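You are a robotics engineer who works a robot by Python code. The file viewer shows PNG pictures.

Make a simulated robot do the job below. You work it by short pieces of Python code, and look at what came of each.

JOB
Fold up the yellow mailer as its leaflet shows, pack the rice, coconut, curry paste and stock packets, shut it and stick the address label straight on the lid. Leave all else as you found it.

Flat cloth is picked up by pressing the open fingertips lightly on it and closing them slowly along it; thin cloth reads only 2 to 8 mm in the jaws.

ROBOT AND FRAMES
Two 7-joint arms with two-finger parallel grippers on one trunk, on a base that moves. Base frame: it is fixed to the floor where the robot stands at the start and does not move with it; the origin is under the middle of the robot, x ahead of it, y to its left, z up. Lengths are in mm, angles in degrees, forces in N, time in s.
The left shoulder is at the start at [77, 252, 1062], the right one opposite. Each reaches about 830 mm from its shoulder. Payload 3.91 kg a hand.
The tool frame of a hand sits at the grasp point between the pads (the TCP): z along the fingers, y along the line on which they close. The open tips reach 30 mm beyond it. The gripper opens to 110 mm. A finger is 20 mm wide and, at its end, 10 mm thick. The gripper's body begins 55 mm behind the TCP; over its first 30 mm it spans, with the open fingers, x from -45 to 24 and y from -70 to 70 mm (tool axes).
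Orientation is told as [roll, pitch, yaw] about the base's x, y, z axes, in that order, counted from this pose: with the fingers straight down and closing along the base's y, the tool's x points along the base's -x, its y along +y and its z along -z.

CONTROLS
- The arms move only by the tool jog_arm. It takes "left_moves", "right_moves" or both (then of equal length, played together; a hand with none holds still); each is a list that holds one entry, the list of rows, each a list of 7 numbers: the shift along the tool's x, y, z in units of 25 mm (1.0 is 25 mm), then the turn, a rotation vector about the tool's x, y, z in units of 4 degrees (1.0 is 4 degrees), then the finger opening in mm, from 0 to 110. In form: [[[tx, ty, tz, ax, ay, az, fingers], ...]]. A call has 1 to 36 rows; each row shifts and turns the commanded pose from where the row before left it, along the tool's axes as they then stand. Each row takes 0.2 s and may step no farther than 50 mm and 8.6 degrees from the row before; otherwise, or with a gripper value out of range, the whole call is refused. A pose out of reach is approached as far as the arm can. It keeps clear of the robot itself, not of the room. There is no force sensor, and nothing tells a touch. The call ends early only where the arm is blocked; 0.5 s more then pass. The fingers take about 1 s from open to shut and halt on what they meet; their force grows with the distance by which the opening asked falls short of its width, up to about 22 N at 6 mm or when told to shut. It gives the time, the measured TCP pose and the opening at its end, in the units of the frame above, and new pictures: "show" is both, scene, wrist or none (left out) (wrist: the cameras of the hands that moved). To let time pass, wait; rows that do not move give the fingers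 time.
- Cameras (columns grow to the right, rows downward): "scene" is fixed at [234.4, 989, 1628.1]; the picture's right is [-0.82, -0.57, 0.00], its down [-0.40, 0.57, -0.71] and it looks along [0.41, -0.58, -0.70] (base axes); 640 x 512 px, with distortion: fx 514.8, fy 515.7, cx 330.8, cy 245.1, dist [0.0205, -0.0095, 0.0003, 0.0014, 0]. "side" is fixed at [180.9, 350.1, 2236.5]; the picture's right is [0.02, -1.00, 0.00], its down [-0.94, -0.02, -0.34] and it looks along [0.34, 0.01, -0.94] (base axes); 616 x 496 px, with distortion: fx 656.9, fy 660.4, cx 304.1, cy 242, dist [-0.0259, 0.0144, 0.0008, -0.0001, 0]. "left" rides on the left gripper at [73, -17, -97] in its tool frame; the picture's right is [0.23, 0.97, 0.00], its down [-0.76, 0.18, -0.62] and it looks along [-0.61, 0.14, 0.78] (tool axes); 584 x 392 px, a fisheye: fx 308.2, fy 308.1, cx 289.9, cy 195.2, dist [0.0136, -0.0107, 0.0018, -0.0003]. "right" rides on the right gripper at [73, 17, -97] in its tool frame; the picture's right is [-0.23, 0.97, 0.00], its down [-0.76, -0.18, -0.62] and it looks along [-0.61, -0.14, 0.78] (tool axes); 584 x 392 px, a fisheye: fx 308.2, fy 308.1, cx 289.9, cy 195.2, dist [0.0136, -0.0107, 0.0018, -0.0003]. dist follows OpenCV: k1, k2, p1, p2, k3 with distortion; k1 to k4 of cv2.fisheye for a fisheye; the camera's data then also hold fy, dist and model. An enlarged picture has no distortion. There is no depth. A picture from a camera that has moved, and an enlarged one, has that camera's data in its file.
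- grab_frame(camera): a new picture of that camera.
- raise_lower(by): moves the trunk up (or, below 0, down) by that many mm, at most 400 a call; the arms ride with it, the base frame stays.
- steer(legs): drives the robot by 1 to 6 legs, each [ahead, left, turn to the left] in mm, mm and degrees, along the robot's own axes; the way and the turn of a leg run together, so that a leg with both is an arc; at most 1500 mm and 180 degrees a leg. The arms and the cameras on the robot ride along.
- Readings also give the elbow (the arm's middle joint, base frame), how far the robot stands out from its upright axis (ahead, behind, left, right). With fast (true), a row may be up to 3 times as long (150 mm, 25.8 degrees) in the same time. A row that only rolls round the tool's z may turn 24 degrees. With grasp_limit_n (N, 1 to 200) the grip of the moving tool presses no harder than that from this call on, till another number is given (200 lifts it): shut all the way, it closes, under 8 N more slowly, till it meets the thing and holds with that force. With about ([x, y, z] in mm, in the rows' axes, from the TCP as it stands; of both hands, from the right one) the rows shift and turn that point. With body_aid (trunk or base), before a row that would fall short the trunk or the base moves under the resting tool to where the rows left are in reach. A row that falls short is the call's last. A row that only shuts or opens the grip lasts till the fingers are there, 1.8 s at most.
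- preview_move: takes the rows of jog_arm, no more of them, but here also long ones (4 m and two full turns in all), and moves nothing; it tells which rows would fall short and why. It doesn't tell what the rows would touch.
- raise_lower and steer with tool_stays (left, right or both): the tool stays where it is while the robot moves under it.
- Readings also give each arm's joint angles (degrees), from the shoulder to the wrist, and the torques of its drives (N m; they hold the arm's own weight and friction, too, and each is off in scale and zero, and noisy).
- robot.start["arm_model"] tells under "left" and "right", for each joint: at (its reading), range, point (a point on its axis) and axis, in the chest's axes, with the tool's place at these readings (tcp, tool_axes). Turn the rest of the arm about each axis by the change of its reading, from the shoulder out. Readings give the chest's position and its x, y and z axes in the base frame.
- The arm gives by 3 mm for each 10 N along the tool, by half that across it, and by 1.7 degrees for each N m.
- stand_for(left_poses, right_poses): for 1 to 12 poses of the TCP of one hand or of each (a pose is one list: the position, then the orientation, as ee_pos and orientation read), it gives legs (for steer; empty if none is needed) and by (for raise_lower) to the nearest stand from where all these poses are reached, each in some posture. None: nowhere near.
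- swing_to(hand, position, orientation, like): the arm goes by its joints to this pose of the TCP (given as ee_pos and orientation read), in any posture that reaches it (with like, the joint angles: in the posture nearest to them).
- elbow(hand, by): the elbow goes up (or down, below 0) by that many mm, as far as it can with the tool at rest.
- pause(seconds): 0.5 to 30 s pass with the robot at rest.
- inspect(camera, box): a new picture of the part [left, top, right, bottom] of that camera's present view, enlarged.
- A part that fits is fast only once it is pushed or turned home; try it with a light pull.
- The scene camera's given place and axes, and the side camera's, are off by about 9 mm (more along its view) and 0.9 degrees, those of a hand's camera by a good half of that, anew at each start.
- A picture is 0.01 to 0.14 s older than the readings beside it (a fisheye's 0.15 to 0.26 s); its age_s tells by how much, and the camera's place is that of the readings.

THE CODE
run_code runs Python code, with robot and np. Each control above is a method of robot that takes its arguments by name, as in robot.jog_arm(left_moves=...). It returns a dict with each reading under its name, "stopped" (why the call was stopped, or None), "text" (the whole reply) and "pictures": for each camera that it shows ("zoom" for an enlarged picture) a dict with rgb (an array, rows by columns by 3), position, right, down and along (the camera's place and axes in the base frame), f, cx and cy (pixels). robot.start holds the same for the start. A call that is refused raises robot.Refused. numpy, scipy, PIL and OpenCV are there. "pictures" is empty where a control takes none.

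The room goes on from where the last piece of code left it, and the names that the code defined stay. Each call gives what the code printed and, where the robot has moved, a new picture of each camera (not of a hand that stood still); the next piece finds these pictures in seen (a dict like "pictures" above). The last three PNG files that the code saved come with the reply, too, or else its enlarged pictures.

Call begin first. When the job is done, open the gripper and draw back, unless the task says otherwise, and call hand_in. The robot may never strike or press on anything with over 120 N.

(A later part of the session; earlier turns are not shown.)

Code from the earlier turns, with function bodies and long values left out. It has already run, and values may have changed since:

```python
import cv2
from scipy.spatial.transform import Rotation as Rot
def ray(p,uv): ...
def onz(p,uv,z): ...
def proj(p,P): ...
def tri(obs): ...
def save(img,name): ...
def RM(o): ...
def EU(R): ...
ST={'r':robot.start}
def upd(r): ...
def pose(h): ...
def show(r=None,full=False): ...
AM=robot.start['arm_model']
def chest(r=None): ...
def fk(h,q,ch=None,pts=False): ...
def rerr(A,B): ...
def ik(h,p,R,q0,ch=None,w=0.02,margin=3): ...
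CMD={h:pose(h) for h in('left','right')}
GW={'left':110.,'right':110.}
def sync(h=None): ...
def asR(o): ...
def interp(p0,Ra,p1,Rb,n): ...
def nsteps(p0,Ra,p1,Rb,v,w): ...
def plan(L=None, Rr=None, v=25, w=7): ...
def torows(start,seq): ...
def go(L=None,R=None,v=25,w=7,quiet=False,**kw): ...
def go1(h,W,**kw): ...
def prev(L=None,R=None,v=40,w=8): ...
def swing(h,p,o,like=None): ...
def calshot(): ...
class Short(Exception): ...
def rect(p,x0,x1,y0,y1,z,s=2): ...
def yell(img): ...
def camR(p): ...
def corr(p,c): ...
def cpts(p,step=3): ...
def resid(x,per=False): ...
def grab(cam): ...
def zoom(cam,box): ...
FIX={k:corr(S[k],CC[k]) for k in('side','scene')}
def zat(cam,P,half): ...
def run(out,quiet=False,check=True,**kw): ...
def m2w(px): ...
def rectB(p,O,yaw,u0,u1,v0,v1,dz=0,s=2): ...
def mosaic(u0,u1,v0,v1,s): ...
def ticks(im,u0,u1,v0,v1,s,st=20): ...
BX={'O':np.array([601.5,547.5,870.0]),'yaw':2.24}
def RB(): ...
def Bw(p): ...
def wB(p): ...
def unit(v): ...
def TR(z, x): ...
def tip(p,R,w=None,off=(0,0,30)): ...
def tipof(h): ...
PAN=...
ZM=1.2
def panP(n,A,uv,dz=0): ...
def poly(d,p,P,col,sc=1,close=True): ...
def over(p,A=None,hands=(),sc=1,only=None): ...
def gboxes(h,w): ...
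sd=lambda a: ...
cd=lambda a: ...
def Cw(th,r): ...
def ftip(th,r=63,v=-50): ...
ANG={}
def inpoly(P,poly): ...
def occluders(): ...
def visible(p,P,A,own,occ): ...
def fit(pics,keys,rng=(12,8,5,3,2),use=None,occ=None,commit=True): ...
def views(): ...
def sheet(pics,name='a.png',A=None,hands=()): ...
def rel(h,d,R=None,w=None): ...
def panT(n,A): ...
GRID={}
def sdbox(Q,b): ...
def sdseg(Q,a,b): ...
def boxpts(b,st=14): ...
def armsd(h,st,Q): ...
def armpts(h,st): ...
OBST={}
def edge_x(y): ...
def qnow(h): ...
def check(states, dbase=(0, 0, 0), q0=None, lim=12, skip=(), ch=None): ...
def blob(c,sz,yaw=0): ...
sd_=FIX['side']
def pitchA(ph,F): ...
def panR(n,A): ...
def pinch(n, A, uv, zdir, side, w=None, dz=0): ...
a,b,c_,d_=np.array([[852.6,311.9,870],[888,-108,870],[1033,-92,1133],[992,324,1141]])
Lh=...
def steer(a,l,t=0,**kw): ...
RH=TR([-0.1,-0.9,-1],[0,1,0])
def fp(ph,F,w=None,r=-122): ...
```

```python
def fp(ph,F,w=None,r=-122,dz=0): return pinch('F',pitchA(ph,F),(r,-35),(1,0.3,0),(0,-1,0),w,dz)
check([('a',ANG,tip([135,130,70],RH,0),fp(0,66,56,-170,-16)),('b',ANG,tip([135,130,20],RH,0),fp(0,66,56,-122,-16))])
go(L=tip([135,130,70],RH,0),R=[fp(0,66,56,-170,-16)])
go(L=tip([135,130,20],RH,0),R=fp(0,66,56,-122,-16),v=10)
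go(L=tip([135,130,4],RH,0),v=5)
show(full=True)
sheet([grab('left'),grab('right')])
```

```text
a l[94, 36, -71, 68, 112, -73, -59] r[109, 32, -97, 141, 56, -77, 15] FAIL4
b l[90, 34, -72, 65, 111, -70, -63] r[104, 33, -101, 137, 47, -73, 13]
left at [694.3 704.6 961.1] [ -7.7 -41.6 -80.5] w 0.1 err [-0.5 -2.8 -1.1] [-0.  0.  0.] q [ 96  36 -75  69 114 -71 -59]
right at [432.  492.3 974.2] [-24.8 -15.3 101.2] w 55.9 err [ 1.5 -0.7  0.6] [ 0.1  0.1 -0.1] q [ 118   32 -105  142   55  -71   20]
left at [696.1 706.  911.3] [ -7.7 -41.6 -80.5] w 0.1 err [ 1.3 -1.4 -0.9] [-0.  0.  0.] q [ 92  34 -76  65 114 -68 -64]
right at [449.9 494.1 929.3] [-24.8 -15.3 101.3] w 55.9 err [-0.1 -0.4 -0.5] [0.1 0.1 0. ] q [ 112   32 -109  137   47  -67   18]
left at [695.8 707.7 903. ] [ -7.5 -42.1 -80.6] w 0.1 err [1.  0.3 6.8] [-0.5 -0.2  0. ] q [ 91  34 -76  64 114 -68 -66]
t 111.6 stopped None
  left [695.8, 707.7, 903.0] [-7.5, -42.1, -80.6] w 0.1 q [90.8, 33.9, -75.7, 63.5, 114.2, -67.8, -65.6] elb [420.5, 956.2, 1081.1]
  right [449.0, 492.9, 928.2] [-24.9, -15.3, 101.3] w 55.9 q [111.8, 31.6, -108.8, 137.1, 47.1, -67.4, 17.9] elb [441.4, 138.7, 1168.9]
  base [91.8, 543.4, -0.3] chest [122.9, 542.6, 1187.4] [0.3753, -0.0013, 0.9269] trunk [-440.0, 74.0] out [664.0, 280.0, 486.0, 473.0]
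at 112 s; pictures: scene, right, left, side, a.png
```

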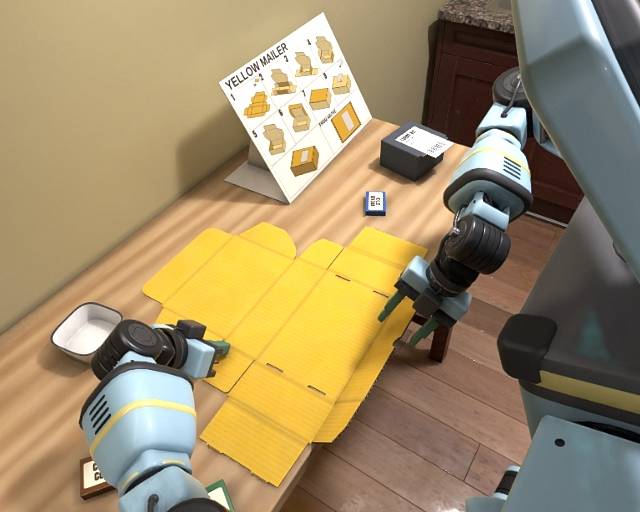

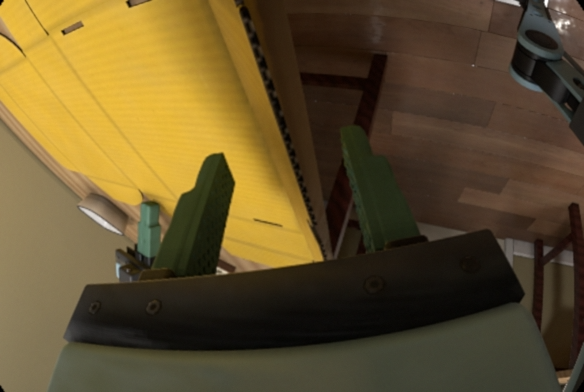

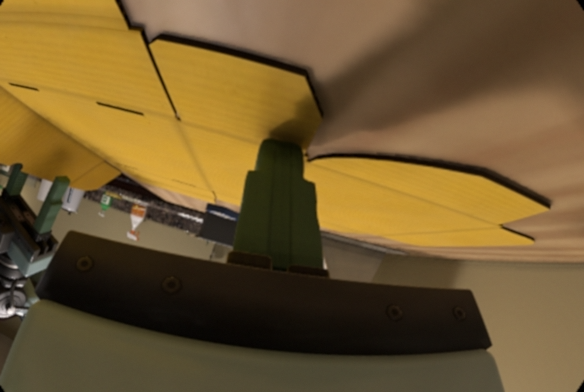

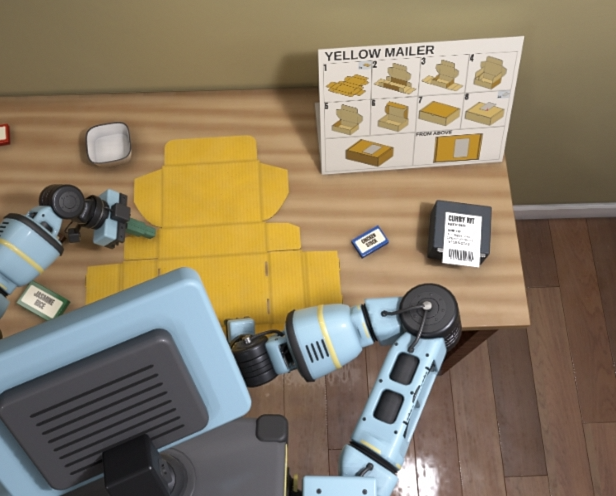

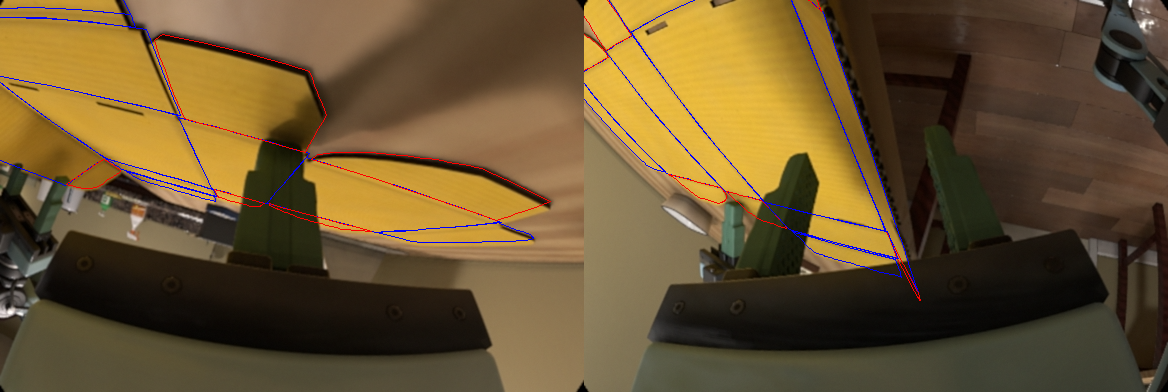

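```python
go(L=tip([135,130,6.5],RH,0),v=5,quiet=True)
go(R=fp(0,60,20,-122,-3),v=5,w=3)
go(R=fp(0,60,0),v=5)
go(R=(None,None,0))
go(R=[fp(ph,60-ph*0.35) for ph in range(5,46,5)],v=10,w=4)
ANG.update(pitchA(45,44))
sheet([grab('left'),zat('scene',Bw([30,0,60]),165)])
```

```text
right at [455.2 494.8 930.6] [-31.1 -14.5 102.8] w 20.3 err [-0.2 -0.1 -0.8] [ 0.1  0.  -0.1] q [ 111   31 -110  138   39  -70   21]
right at [458.4 496.5 933.2] [-31.5 -14.5 103.1] w 2.8 err [0.5 1.4 0.3] [ 0.2 -0.4  0.1] q [ 111   31 -110  138   39  -70   20]
right at [458.4 496.5 933.1] [-31.5 -14.5 103.1] w 2.8 err [0.5 1.4 0.2] [ 0.2 -0.4  0.1] q [ 111   31 -110  138   39  -70   20]
right at [ 536.2  499.6 1055.1] [  0.1 -16.5  95.2] w 2.8 err [-2.8 -1.7  0.2] [-0.3  0.8  0.9] q [124  29 -95 106 106 -72 -20]
at 118 s; pictures: scene, right, side, a.png
```

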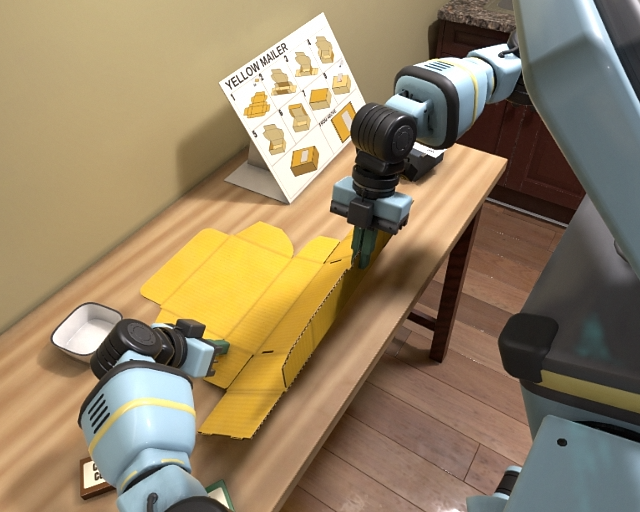

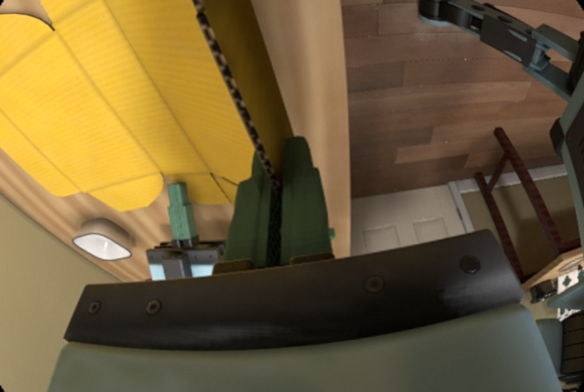

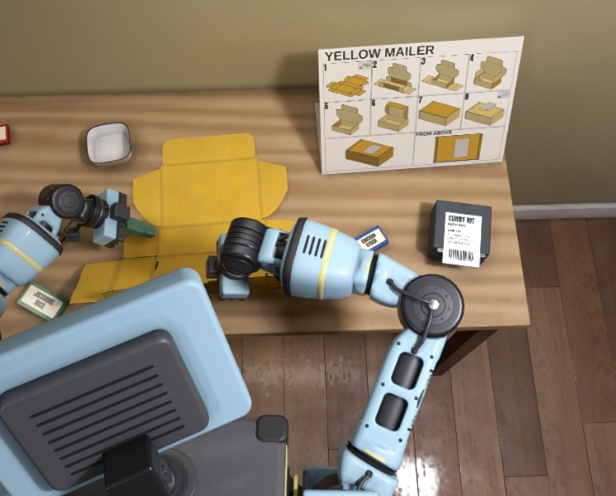

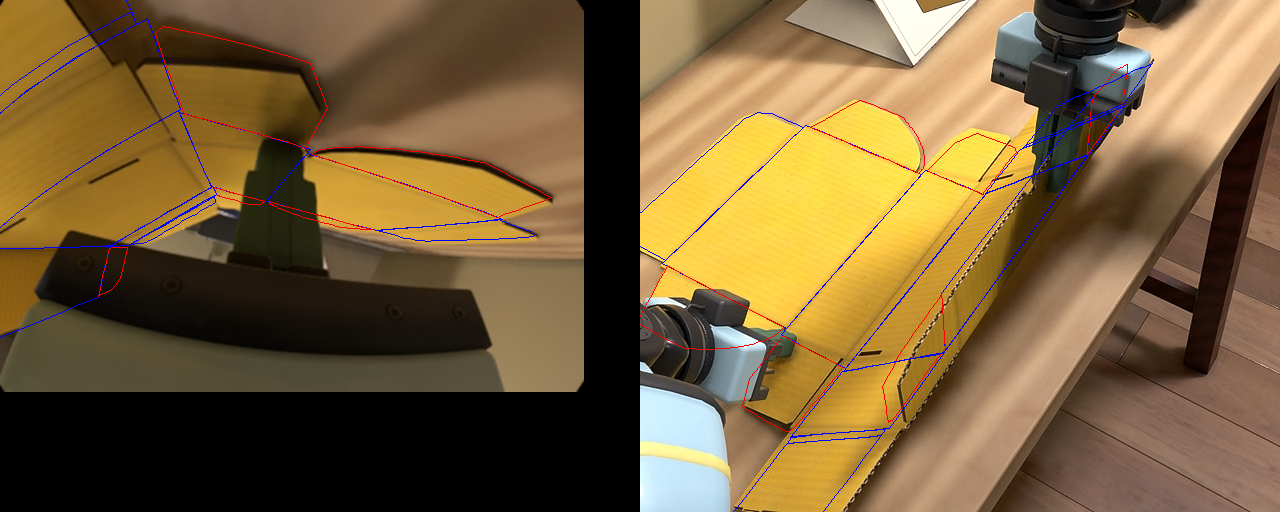

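```python
def panT(n,A):
    par,o,ax,_=PAN[n]
    if par is None:
        R=np.eye(3);t=np.zeros(3)
        if A.get('mode')=='lid':
            for k,u in(('lid',153),('K',79.5)):
                Ri=Rot.from_euler('y',A.get(k,0),degrees=True).as_matrix();o=np.array([u,0,ZM]);t=t+R@(o-Ri@o);R=R@Ri
        elif A.get('phi',0):
            R=Rot.from_euler('y',A['phi'],degrees=True).as_matrix();o=np.array([79.5,0,ZM]);t=o-R@o
        t=t+[0,0,A.get('dz',0)]
        return R,t
    R,t=panT(par,A);o=np.array([*o,ZM]);Ri=Rot.from_rotvec(np.array([*ax,0.])*np.radians(A.get(n,0))).as_matrix()
    return R@Ri,t+R@(o-Ri@o)
ANG.clear();ANG.update({'mode':'lid','K':27,'lid':12,'F':50})
V=[grab('left'),zat('scene',Bw([30,0,60]),165),grab('right'),zat('side',Bw([100,0,30]),150)]
fit(V,['x','y','yaw','K','lid','F']);sheet(V)
print(panP('base',ANG,[-79.5,0]),ST['r']['right_joint torques'])
```

```text
fit {'x': 572.7, 'y': 543.9, 'yaw': 5.8, 'K': 26.4, 'lid': 12.3, 'F': 53.6} n [175, 276, 122, 210] med 0.39
[-43.    0.  116.1] [15.9, 0.25, 12.6, -3.0, -1.22, 1.15, 0.29]
at 118 s; pictures: a.png
```

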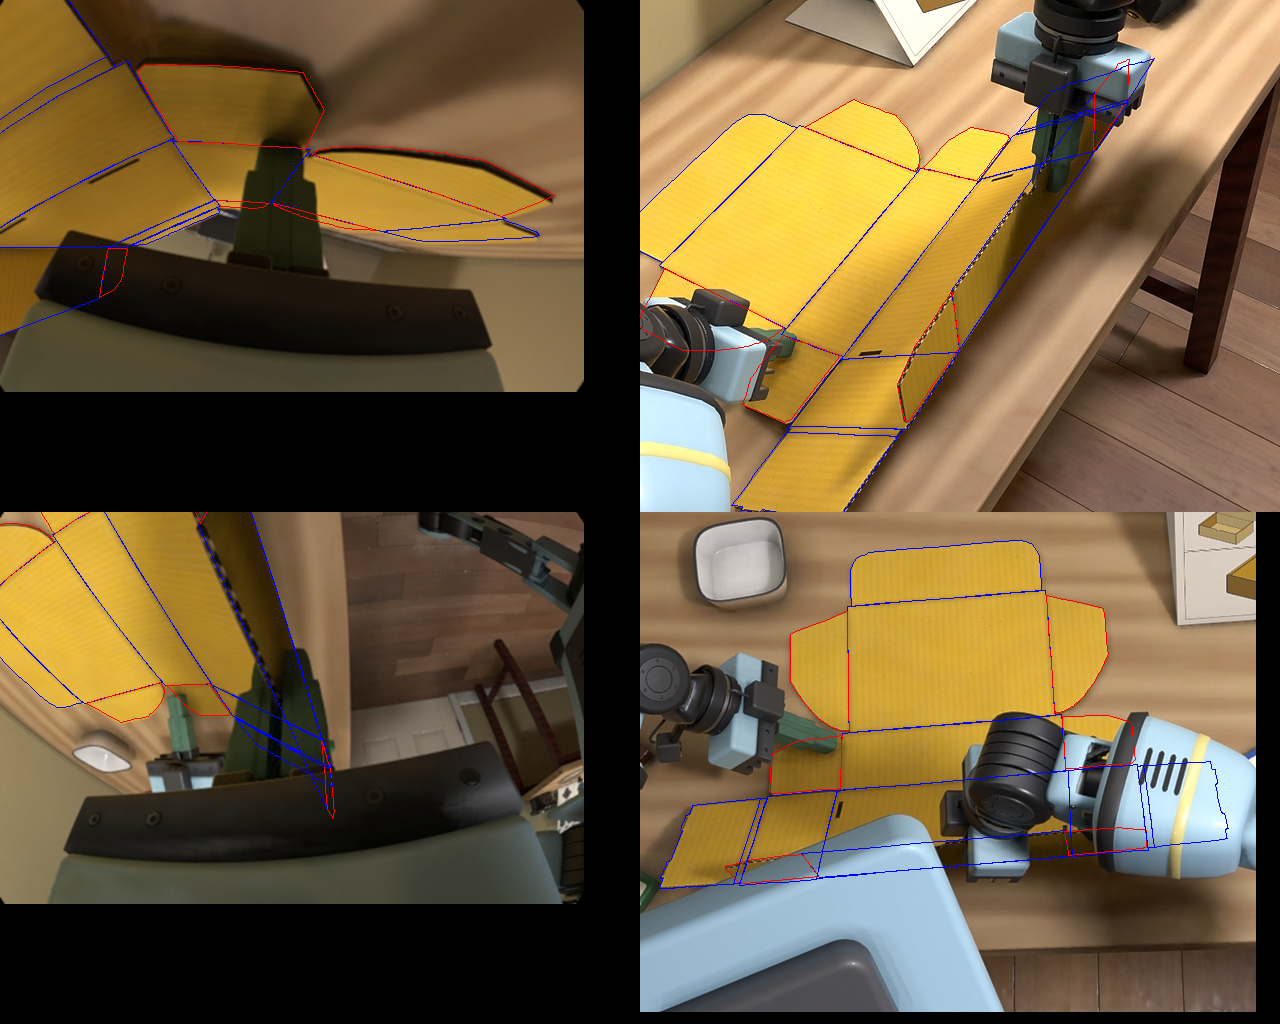

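```python
def panW(n,A):
    R,t=panT(n,A);return RB()@R,Bw(t)
def attach(h,n,A=None,cmd=False):
    R,t=panW(n,A or ANG);p,Rt=CMD[h] if cmd else pose(h);return (R.T@(p-t),R.T@Rt)
def carry(g,n,A,w=None):
    R,t=panW(n,A);return (t+R@g[0],R@g[1],w)
gF=attach('right','F');print(gF[0],gF[1][:,2]*100,gF[1][:,1]*100)
def AA(**k): A=dict(ANG);A.update(k);return A
seq=[AA(K=K,lid=l,F=F) for K,l,F in((34,12,50),(44,10,46),(54,7,43),(63,4,40),(72,1,38))]
check([(A['K'],A,CMD['left'],carry(gF,'F',A,3)) for A in seq],skip=[('l','eKL'),('r','F'),('l','K')])
go(R=[carry(gF,'F',A) for A in seq[:4]],v=8,w=3)
ANG.update(seq[3])
V=[grab('left'),zat('scene',Bw([30,0,60]),165),grab('right'),zat('side',Bw([100,0,30]),150)]
fit(V,['x','y','yaw','K','lid','F']);sheet(V);print(ST['r']['right_joint torques'])
```

```text
[-148.6  -40.4    0.7] [95.8 28.4  3.9] [  3.8   1.  -99.9]
34 l[91, 34, -77, 64, 115, -67, -66] r[124, 27, -93, 98, 111, -77, -25] l.tip+/table:-1 l.tip-/table:-0
44 l[91, 34, -77, 64, 115, -67, -66] r[124, 23, -92, 89, 115, -82, -29] l.tip+/table:-1 l.tip-/table:-0
54 l[91, 34, -77, 64, 115, -67, -66] r[123, 20, -92, 80, 119, -87, -34] l.tip+/table:-1 l.tip-/table:-0
63 l[91, 34, -77, 64, 115, -67, -66] r[122, 16, -92, 71, 120, -91, -37] l.tip+/table:-1 l.tip-/table:-0
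72 l[91, 34, -77, 64, 115, -67, -66] r[121, 11, -92, 59, 122, -97, -42] l.fore/IL:9 l.tip+/table:-1 l.tip-/table:-0
right at [ 611.6  506.  1089.3] [ 16.1 -15.9  91.6] w 2.8 err [-2.3 -1.5  0.4] [0.1 0.7 0.9] q [122  16 -91  71 120 -92 -38]
fit {'x': 574.9, 'y': 542.0, 'yaw': 6.5, 'K': 55.2, 'lid': 8.8, 'F': 44.1} n [216, 302, 114, 201] med 0.37
[17.77, 0.83, 11.4, -1.63, -0.61, 0.85, 0.33]
at 121 s; pictures: scene, right, side, a.png
```

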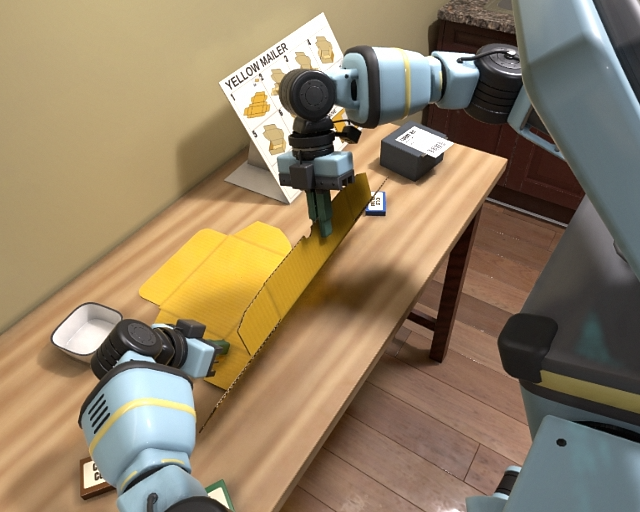

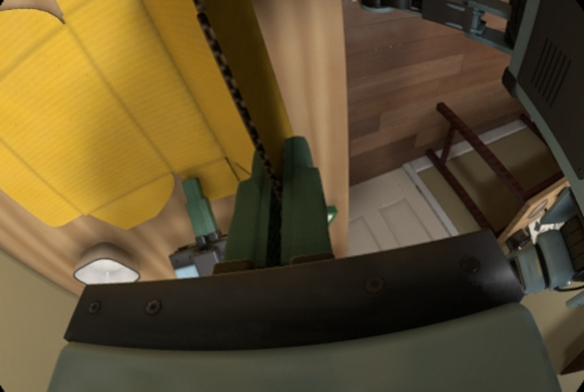

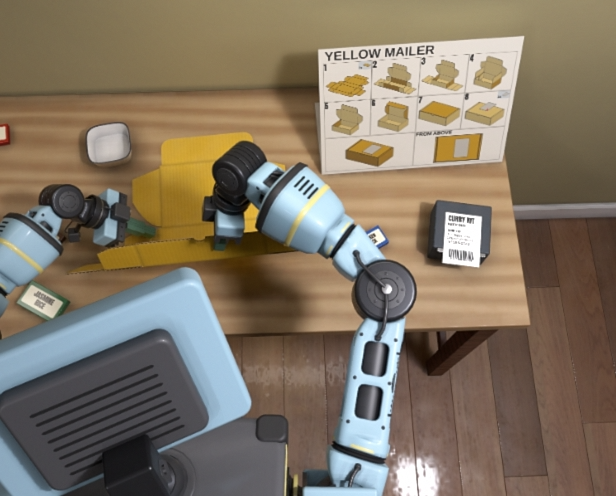

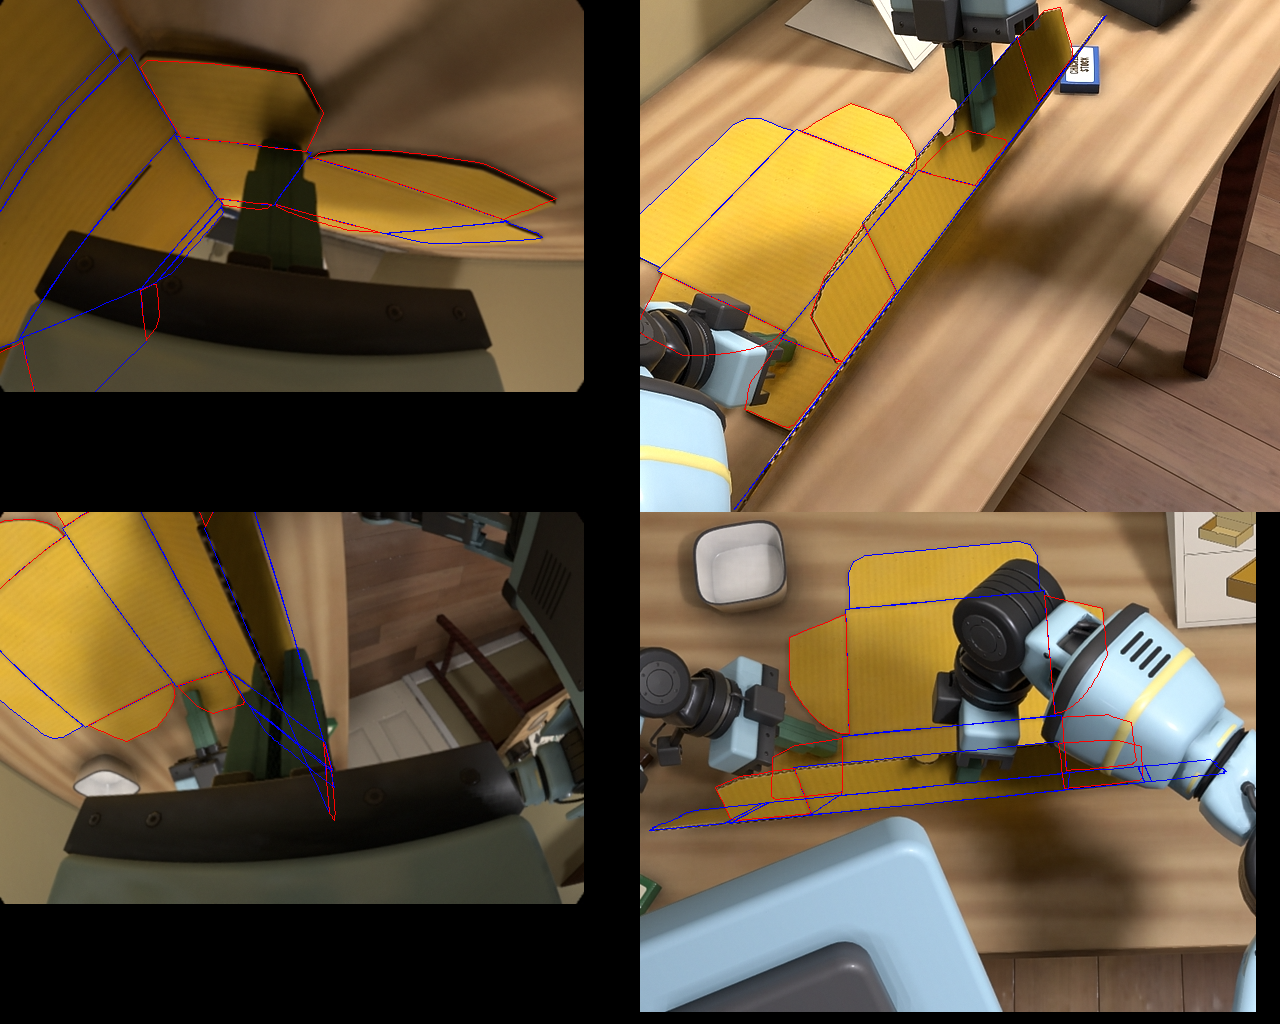

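```python
r=upd(robot.elbow(hand='left',by=120));show()
gF=attach('right','F');print(gF[0])
seq=[AA(K=K,lid=l,F=F) for K,l,F in((65,5,41),(74,2,38),(83,0,35))]
check([(A['K'],A,CMD['left'],carry(gF,'F',A,3)) for A in seq],skip=[('l','eKL'),('r','F'),('l','K')])
go(R=[carry(gF,'F',A) for A in seq],v=8,w=3)
ANG.update(seq[-1])
V=[grab('left'),zat('scene',Bw([60,0,60]),165),grab('right'),zat('side',Bw([100,0,30]),150)]
fit(V,['x','y','yaw','K','lid','F']);sheet(V);print(ST['r']['right_joint torques'])
```

```text
t 122.6 stopped None
  left [695.6, 706.7, 902.0] [-7.5, -42.0, -80.6] w 0.1 q [115.3, 30.0, -125.6, 63.6, 159.6, -52.1, -84.4] elb [443.7, 939.2, 1182.0]
  right [613.3, 507.8, 1089.5] [15.7, -15.9, 91.7] w 2.8 q [122.4, 16.1, -92.2, 70.9, 121.1, -90.9, -38.1] elb [464.6, 227.5, 1241.1]
[-147.8  -38.3    3.7]
65 l[115, 30, -126, 64, 159, -52, -84] r[122, 12, -92, 60, 123, -96, -43] l.tip+/table:-1 l.tip-/table:-0
74 l[115, 30, -126, 64, 159, -52, -84] r[121, 6, -92, 47, 123, -101, -48] l.tip+/table:-1 l.tip-/table:-0
83 l[115, 30, -126, 64, 159, -52, -84] r[120, -10, -99, 14, 127, -112, -63] l.body/SL:12 l.body/TL:11 l.body/IL:11 l.fore/IL:10 l.tip+/table:-1 l.tip-/table:-0
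right at [ 669.7  513.8 1091.1] [ 26.6 -14.7  89.2] w 2.8 err [-3.4 -0.8  3. ] [-0.1  0.7  0.4] q [ 119   -9  -93   15  121 -113  -62]
fit {'x': 573.6, 'y': 540.7, 'yaw': 7.0, 'K': 80.5, 'lid': 2.3, 'F': 34.1} n [209, 290, 102, 226] med 0.42
[17.9, 0.34, 5.95, -0.22, -0.29, 0.97, 0.23]
at 125 s; pictures: scene, right, side, a.png
```

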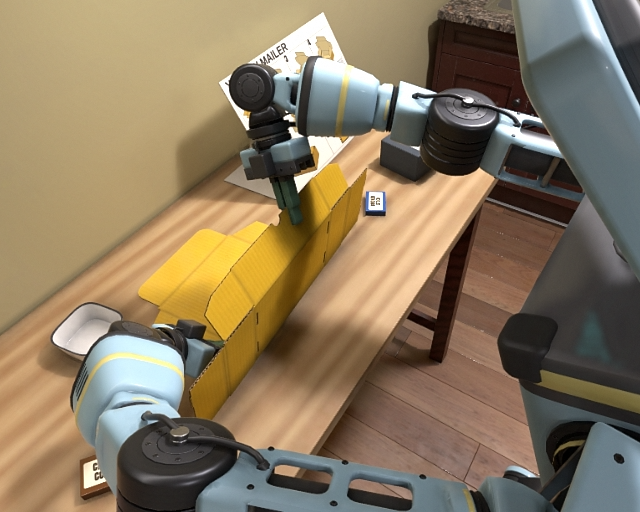

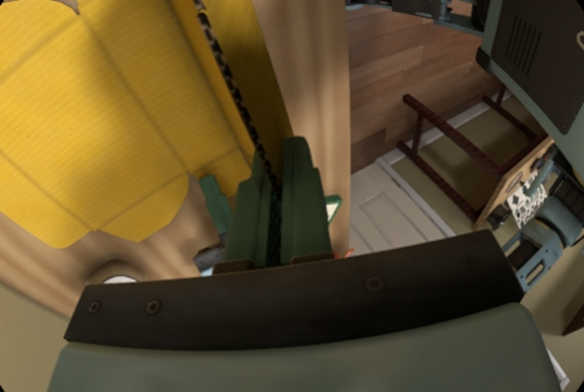

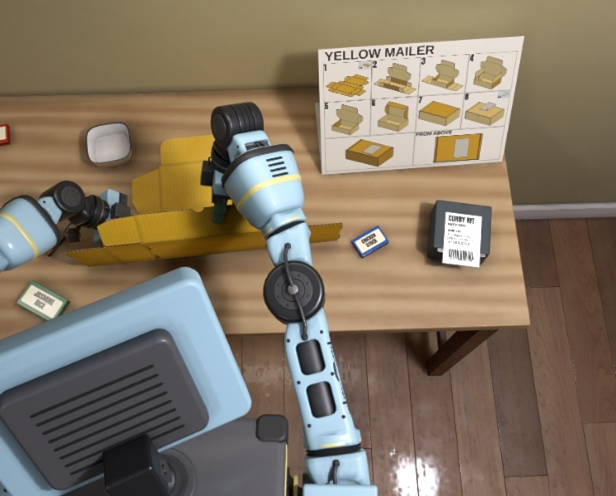

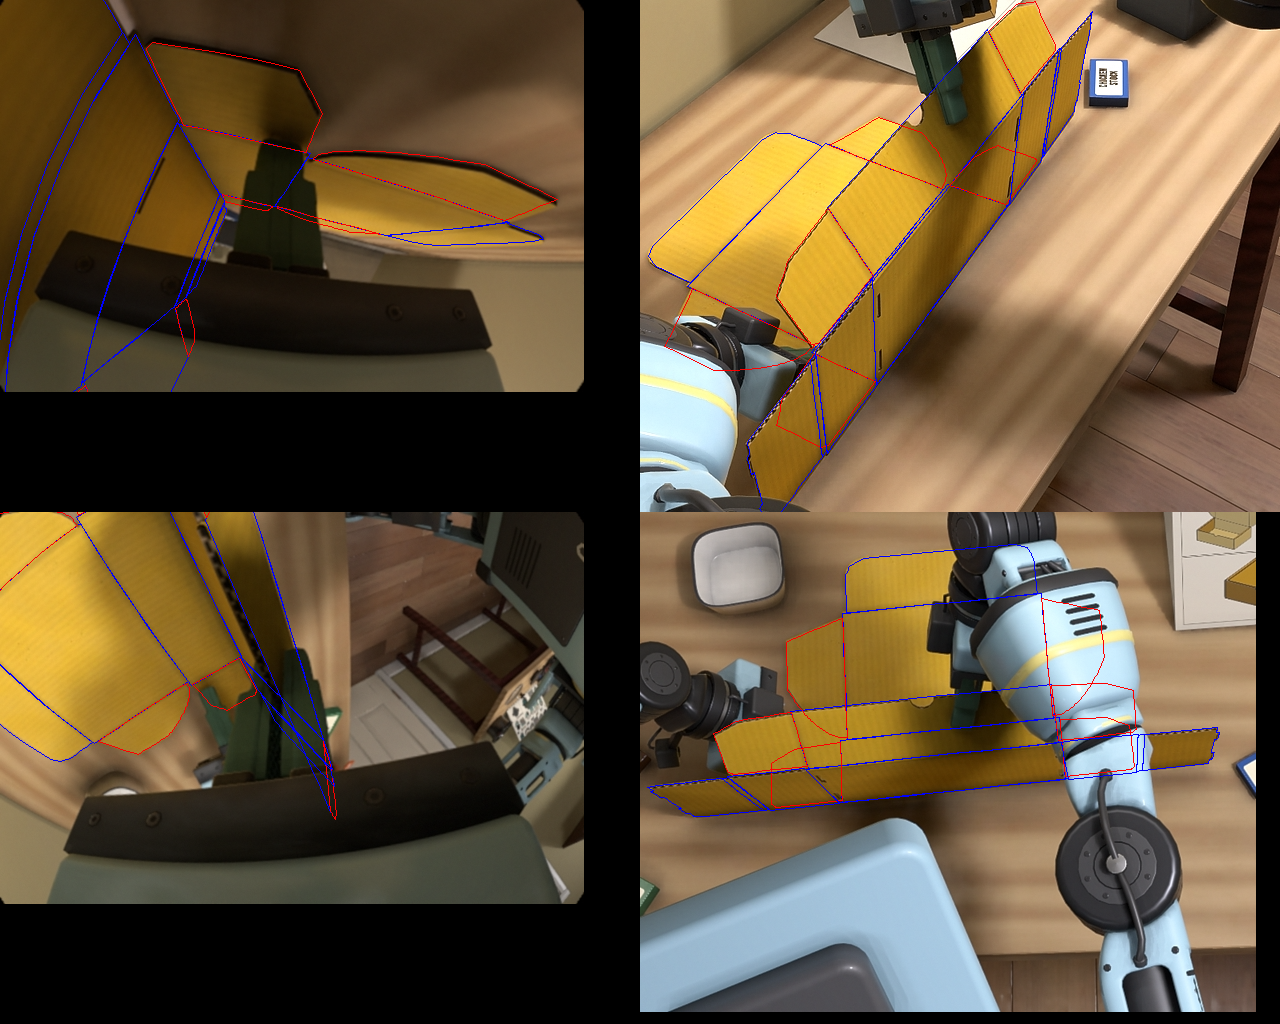

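```python
gF=attach('right','F')
go(R=[carry(gF,'F',AA(K=K,lid=1,F=F)) for K,F in((74,36),(66,39),(58,42),(50,45))],v=10,w=4)
go(L=[rel('left',[0,10,25]),rel('left',[0,120,130])],v=15)
O1,y1=BX['O'].copy(),BX['yaw'];O2,y2=np.array([562,547.5,870]),2.4
ANG.clear();wps=[]
for s in np.linspace(0,1,9)[1:]:
    BX['O'][:]=O1+(O2-O1)*s;BX['yaw']=y1+(y2-y1)*s
    ANG.update({'phi':50*(1-s),'K':44,'F':45+15*s,'dz':1.5*(1-s)});wps.append(carry(gF,'F',ANG))
go(R=wps,v=10,w=4)
V=[grab('left'),zat('scene',Bw([60,0,60]),165),grab('right'),zat('side',Bw([100,0,30]),150)]
fit(V,['x','y','yaw','K','lid','F','phi']);sheet(V);print(ST['r']['right_joint torques'])
```

```text
right at [ 566.2  501.5 1063.6] [  5.3 -16.7  95.3] w 2.8 err [-0.8  0.2  0.6] [0.2 0.3 0.3] q [123  26 -94  95 112 -78 -29]
left at [ 679.8  826.8 1029.5] [ -7.8 -41.7 -80.6] w 0.1 err [-0.5  0.3  0.8] [-0.1  0.1 -0.2] q [ 120   48 -105   68  140  -73  -74]
right at [452.8 504.6 931.9] [-32.5 -14.3 101.2] w 2.8 err [0.5 0.  1.1] [-0.  -0.2  0.4] q [ 113   27 -112  138   37  -73   27]
fit {'x': 566.2, 'y': 550.0, 'yaw': 2.1, 'K': 43.1, 'lid': -3.1, 'F': 57.4, 'phi': 1.2} n [218, 311, 164, 234] med 0.35
[12.11, 0.47, 10.69, 1.55, -0.56, 0.19, -0.01]
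at 136 s; pictures: scene, right, left, side, a.png
```

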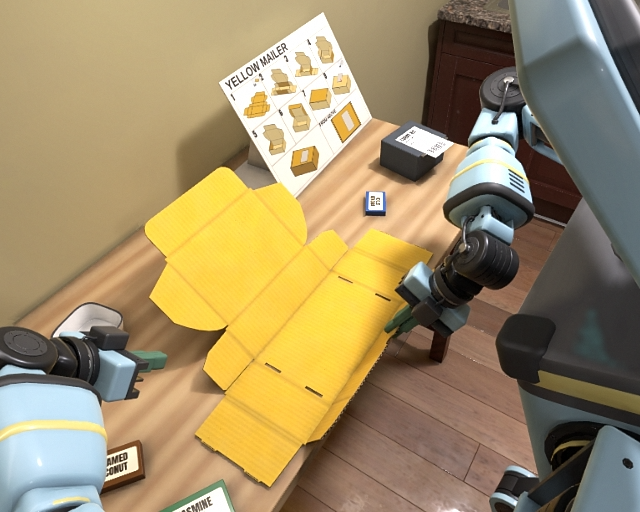

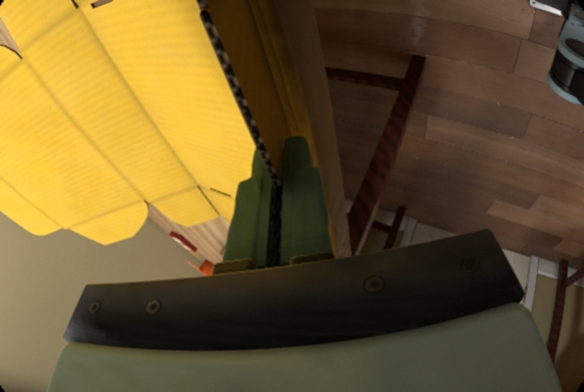

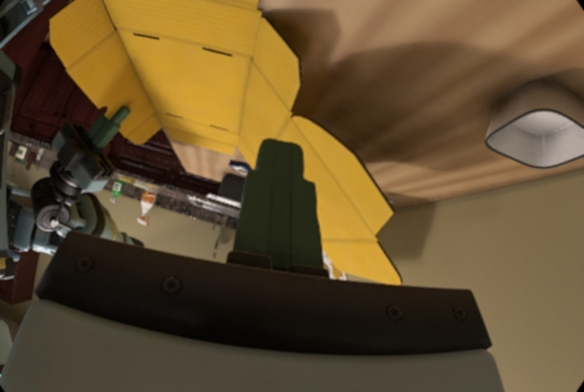

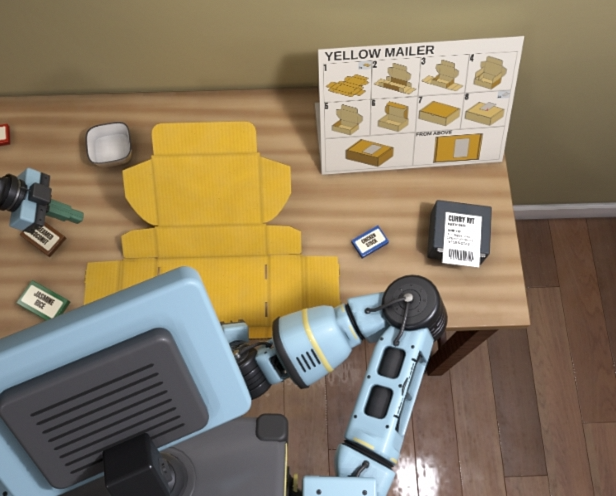

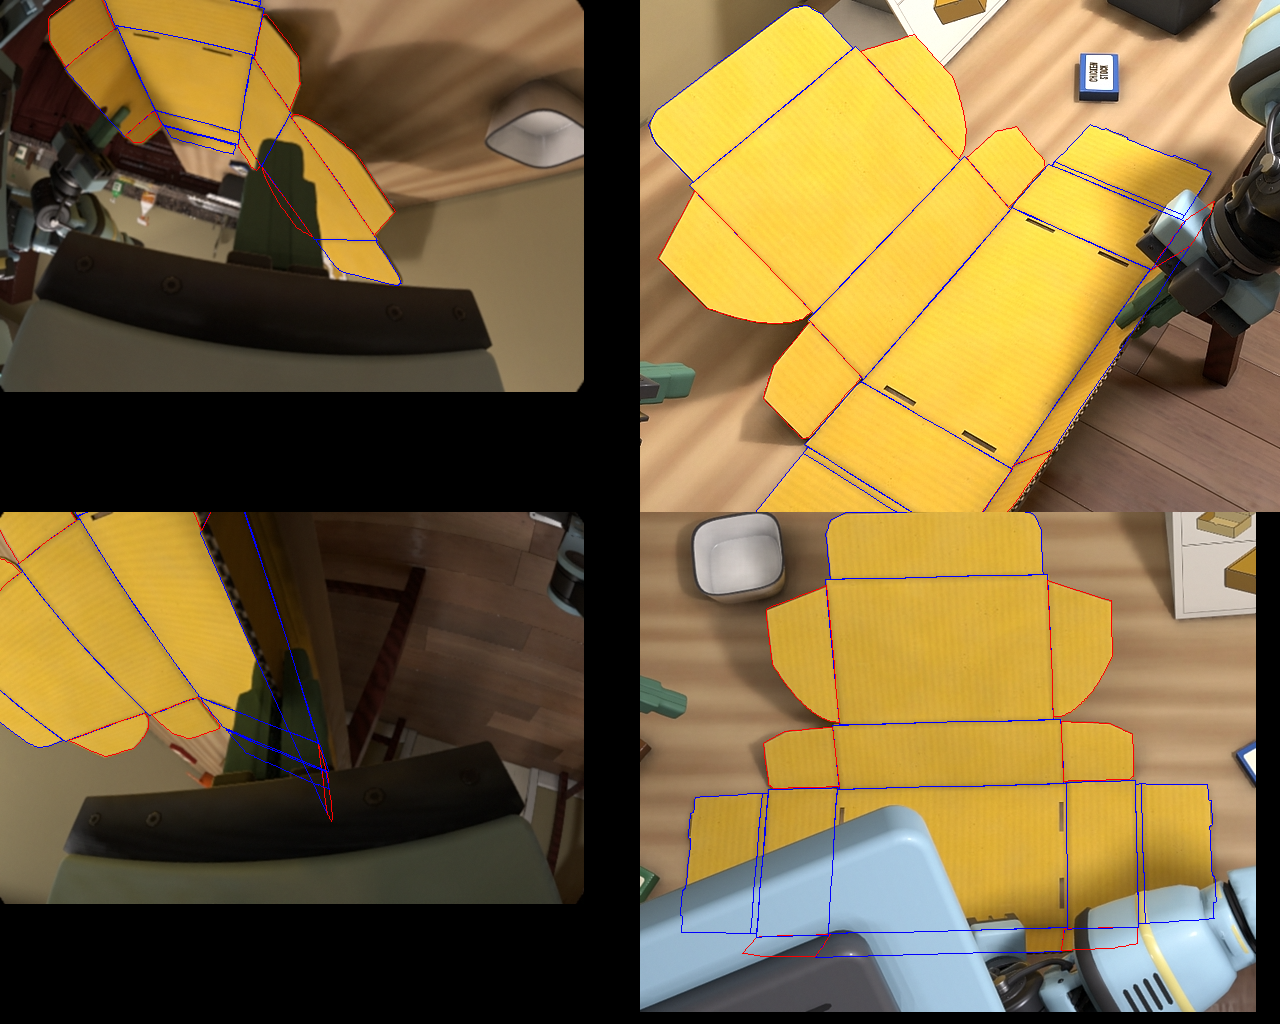

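```python
Rr=CMD['right'][1]
go(R=(CMD['right'][0]+RB()@[-10,0,-3],None,50),v=4)
go(R=[(CMD['right'][0]+RB()@[-10,0,45],None),([520,330,1060],[0,0,90])],v=15)
ANG.pop('phi');ANG.pop('dz');ANG['F']=47
V=[grab('left'),zat('scene',Bw([60,0,60]),165),grab('right'),zat('side',Bw([100,0,30]),150)]
fit(V,['x','y','yaw','K','lid','F']);sheet(V)
def earK(s,K,w=None,back=0,shiftK=None,uv=(121,137),al=35):
    n='eK'+('L' if s>0 else 'R');A=AA(K=K);zd=np.array([-sd(al),-s*cd(al),0])
    p,R,w=pinch(n,A,np.array([uv[0],s*uv[1]])-zd[:2]*back,zd,(1,0,0),w)
    if shiftK is not None: p=p+RB()@(panP(n,AA(K=shiftK),[uv[0]+12,s*uv[1]])-panP(n,A,[uv[0]+12,s*uv[1]]))
    return p,R,w
K0=ANG['K']
for db in(60,100):
    check([('pre',ANG,earK(1,58,34,75,K0),earK(-1,58,34,75,K0)),('in',ANG,earK(1,58,34,0,K0),earK(-1,58,34,0,K0))]+[(K,AA(K=K,lid=0),earK(1,K,6),earK(-1,K,6)) for K in(58,90,110,128)],(db,0,0),{'left':[110,30,-90,70,100,-60,-60],'right':[110,30,-90,70,100,-60,-60]},skip=[('l','eKL'),('r','eKR')])
```

```text
right at [443.5 505.5 927.6] [-32.4 -14.2 101. ] w 50.3 err [ 1.2  1.3 -0.2] [-0.1 -0.1  0.2] q [ 112   26 -113  140   36  -74   29]
right at [ 521.4  331.2 1061.3] [ 0.1  0.  90. ] w 50.3 err [1.4 1.2 1.3] [0.  0.1 0. ] q [ 132   48 -103  117  104  -86  -24]
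fit {'x': 566.0, 'y': 549.9, 'yaw': 2.2, 'K': 43.4, 'lid': -3.9, 'F': 48.4} n [225, 389, 122, 269] med 0.42
pre l[121, 33, -144, 59, 9, 79, -87] r[117, 25, -144, 49, 11, 86, -88]
in l[119, 30, -143, 68, 10, 68, -89] r[116, 23, -143, 59, 12, 74, -89] l.cam/wL:8 r.cam/wR:8
58 l[121, 32, -143, 72, 10, 66, -88] r[119, 25, -144, 65, 12, 71, -89] l.cam/wL:-0 r.cam/wR:-0
90 l[127, 47, -139, 99, -1, 34, -108] r[126, 41, -138, 94, 2, 38, -111] l.cam/wL:-0 r.cam/wR:-0
110 l[123, 56, -133, 111, -9, 16, -123] r[122, 51, -132, 106, -5, 20, -126] l.cam/wL:-0 r.cam/wR:-0
128 l[106, 64, -117, 118, -18, 5, -138] r[107, 59, -118, 114, -13, 9, -142] l.cam/wL:-0 r.cam/wR:-0
pre l[136, 55, -144, 118, 85, -4, -169] FAIL136 r[134, 48, -144, 115, 84, -1, -169] FAIL142
in l[122, 35, -144, 80, 9, 61, -90] r[121, 28, -144, 74, 10, 65, -90] l.cam/wL:8 r.cam/wR:8
58 l[124, 37, -144, 84, 8, 59, -89] r[123, 30, -144, 78, 10, 64, -90] l.cam/wL:-0 r.cam/wR:-0
90 l[129, 51, -141, 108, -5, 29, -107] r[128, 45, -140, 103, -2, 32, -110] l.cam/wL:-0 r.cam/wR:-0
110 l[124, 61, -136, 119, -14, 12, -121] r[123, 55, -134, 115, -10, 15, -124] l.cam/wL:-0 r.cam/wR:-0
128 l[105, 69, -120, 125, -25, 1, -134] r[106, 63, -119, 121, -19, 5, -139] l.cam/wL:-0 r.cam/wR:-0
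at 141 s; pictures: scene, right, side, a.png
```

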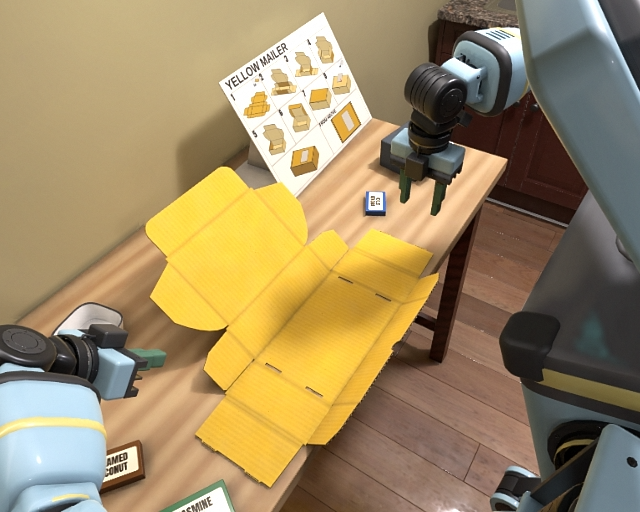

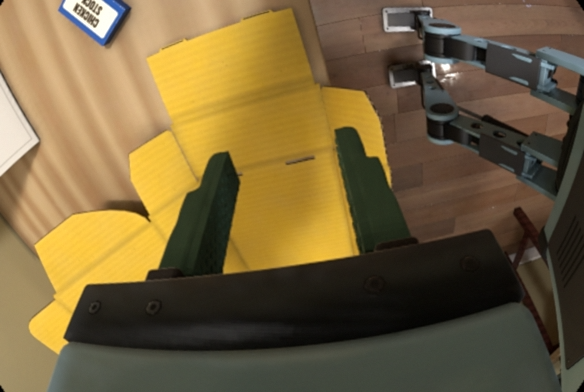

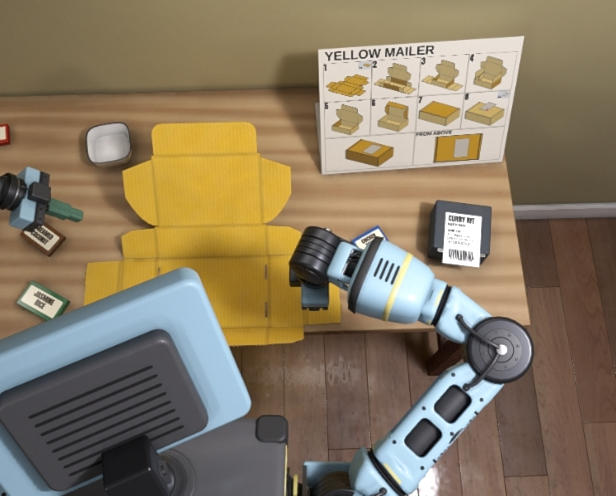

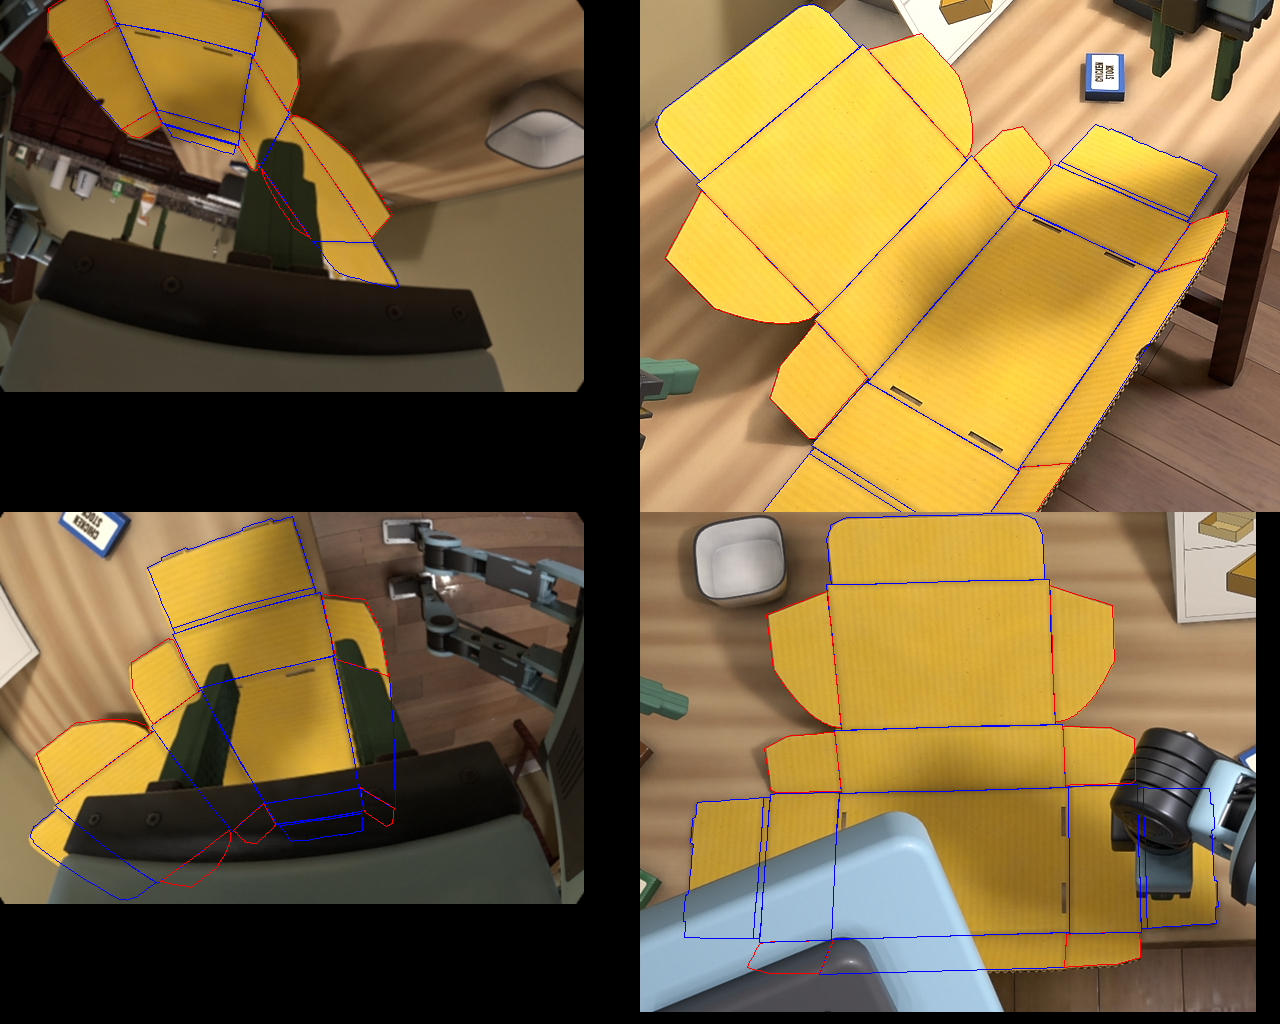

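```python
def fkJ(h,q,ch):
    m=AM[h];c,C=ch;R=np.eye(3);t=np.zeros(3);P=[];Ax=[]
    for i in range(7):
        a=unit(m['axis'][i]);p=np.array(m['point'][i]);P.append(c+C@(R@p+t));Ax.append(C@R@a)
        Ri=cv2.Rodrigues(a*np.radians(q[i]-m['at'][i]))[0];t=t+R@(p-Ri@p);R=R@Ri
    x=c+C@(R@np.array(m['tcp'])+t);Ax=np.array(Ax)
    return x,C@R@np.array(m['tool_axes']).T,np.vstack([np.cross(Ax,x-np.array(P)).T/200,Ax.T])
def ik(h,p,R,q0,ch=None,w=0,margin=2):
    ch=ch or chest();rg=np.array(AM[h]['range']);lo=rg[:,0]+margin;hi=rg[:,1]-margin;q=np.clip(np.array(q0,float),lo,hi);mid=rg.mean(1);half=(rg[:,1]-rg[:,0])/2
    x0,Ra,_=fkJ(h,q,ch);n=nsteps(x0,Ra,p,R,25,6)
    for pp,RR_ in interp(x0,Ra,p,R,n)+[(p,R)]*3:
        for it in range(3):
            x,Rc,J=fkJ(h,q,ch);e=np.r_[(pp-x)/200,rerr(RR_,Rc)];W=np.ones(7)
            for _ in range(2):
                Jw=J*W;Ji=Jw.T@np.linalg.inv(Jw@Jw.T+1e-3*np.eye(6));z=-0.05*((q-mid)/half)**7*W
                dq=W*(Ji@e+z-Ji@Jw@z);qn=q+np.degrees(dq);W[(qn<lo)|(qn>hi)]=0
            q=np.clip(q+np.clip(np.degrees(dq),-12,12),lo,hi)
    x,Rc,_=fkJ(h,q,ch);return q,np.linalg.norm(np.r_[p-x,np.degrees(rerr(R,Rc))*3])
E=lambda s,K,w=None,back=0,sh=None: earK(s,K,w,back,sh,uv=(123,140),al=28)
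up=lambda wp,dz:(wp[0]+[0,0,dz],)+tuple(wp[1:])
check([('up',ANG,up(E(1,58,34,75,K0),60),up(E(-1,58,34,75,K0),60)),('pre',ANG,E(1,58,34,75,K0),E(-1,58,34,75,K0)),('in',ANG,E(1,58,34,0,K0),E(-1,58,34,0,K0))]+[(K,AA(K=K,lid=0),E(1,K,6),E(-1,K,6)) for K in(58,90,110,128)],(40,0,0),skip=[('l','eKL'),('r','eKR')])
```

```text
up l[61, 20, 3, 90, 91, -113, -169] FAIL132 r[62, 35, -19, 78, 93, -88, -170] FAIL185
pre l[33, 17, 4, 75, 84, -113, -169] FAIL332 r[52, 23, -7, 85, 81, -100, -170] FAIL180 l.fore/rice:-34 l.fore/table:-67
in l[37, 14, 2, 80, 84, -113, -169] FAIL254 r[56, 35, -19, 78, 93, -88, -170] FAIL214 l.fore/IL:6 l.fore/rice:-58 l.fore/table:-46
58 l[44, 27, -12, 91, 98, -101, -169] FAIL179 r[60, 35, -19, 76, 93, -88, -170] FAIL216 l.fore/rice:-5
90 l[31, 15, 0, 100, 86, -113, -169] FAIL286 r[61, 35, -19, 97, 93, -88, -170] FAIL215 l.fore/rice:-37 l.fore/table:-1
110 l[22, 15, 0, 113, 86, -113, -169] FAIL346 r[48, 23, -7, 124, 81, -100, -170] FAIL233 l.fore/rice:-8
128 l[25, 27, -12, 133, 98, -101, -169] FAIL366 r[51, 35, -19, 122, 93, -88, -170] FAIL281
at 141 s; pictures: none, as the robot has not moved
```

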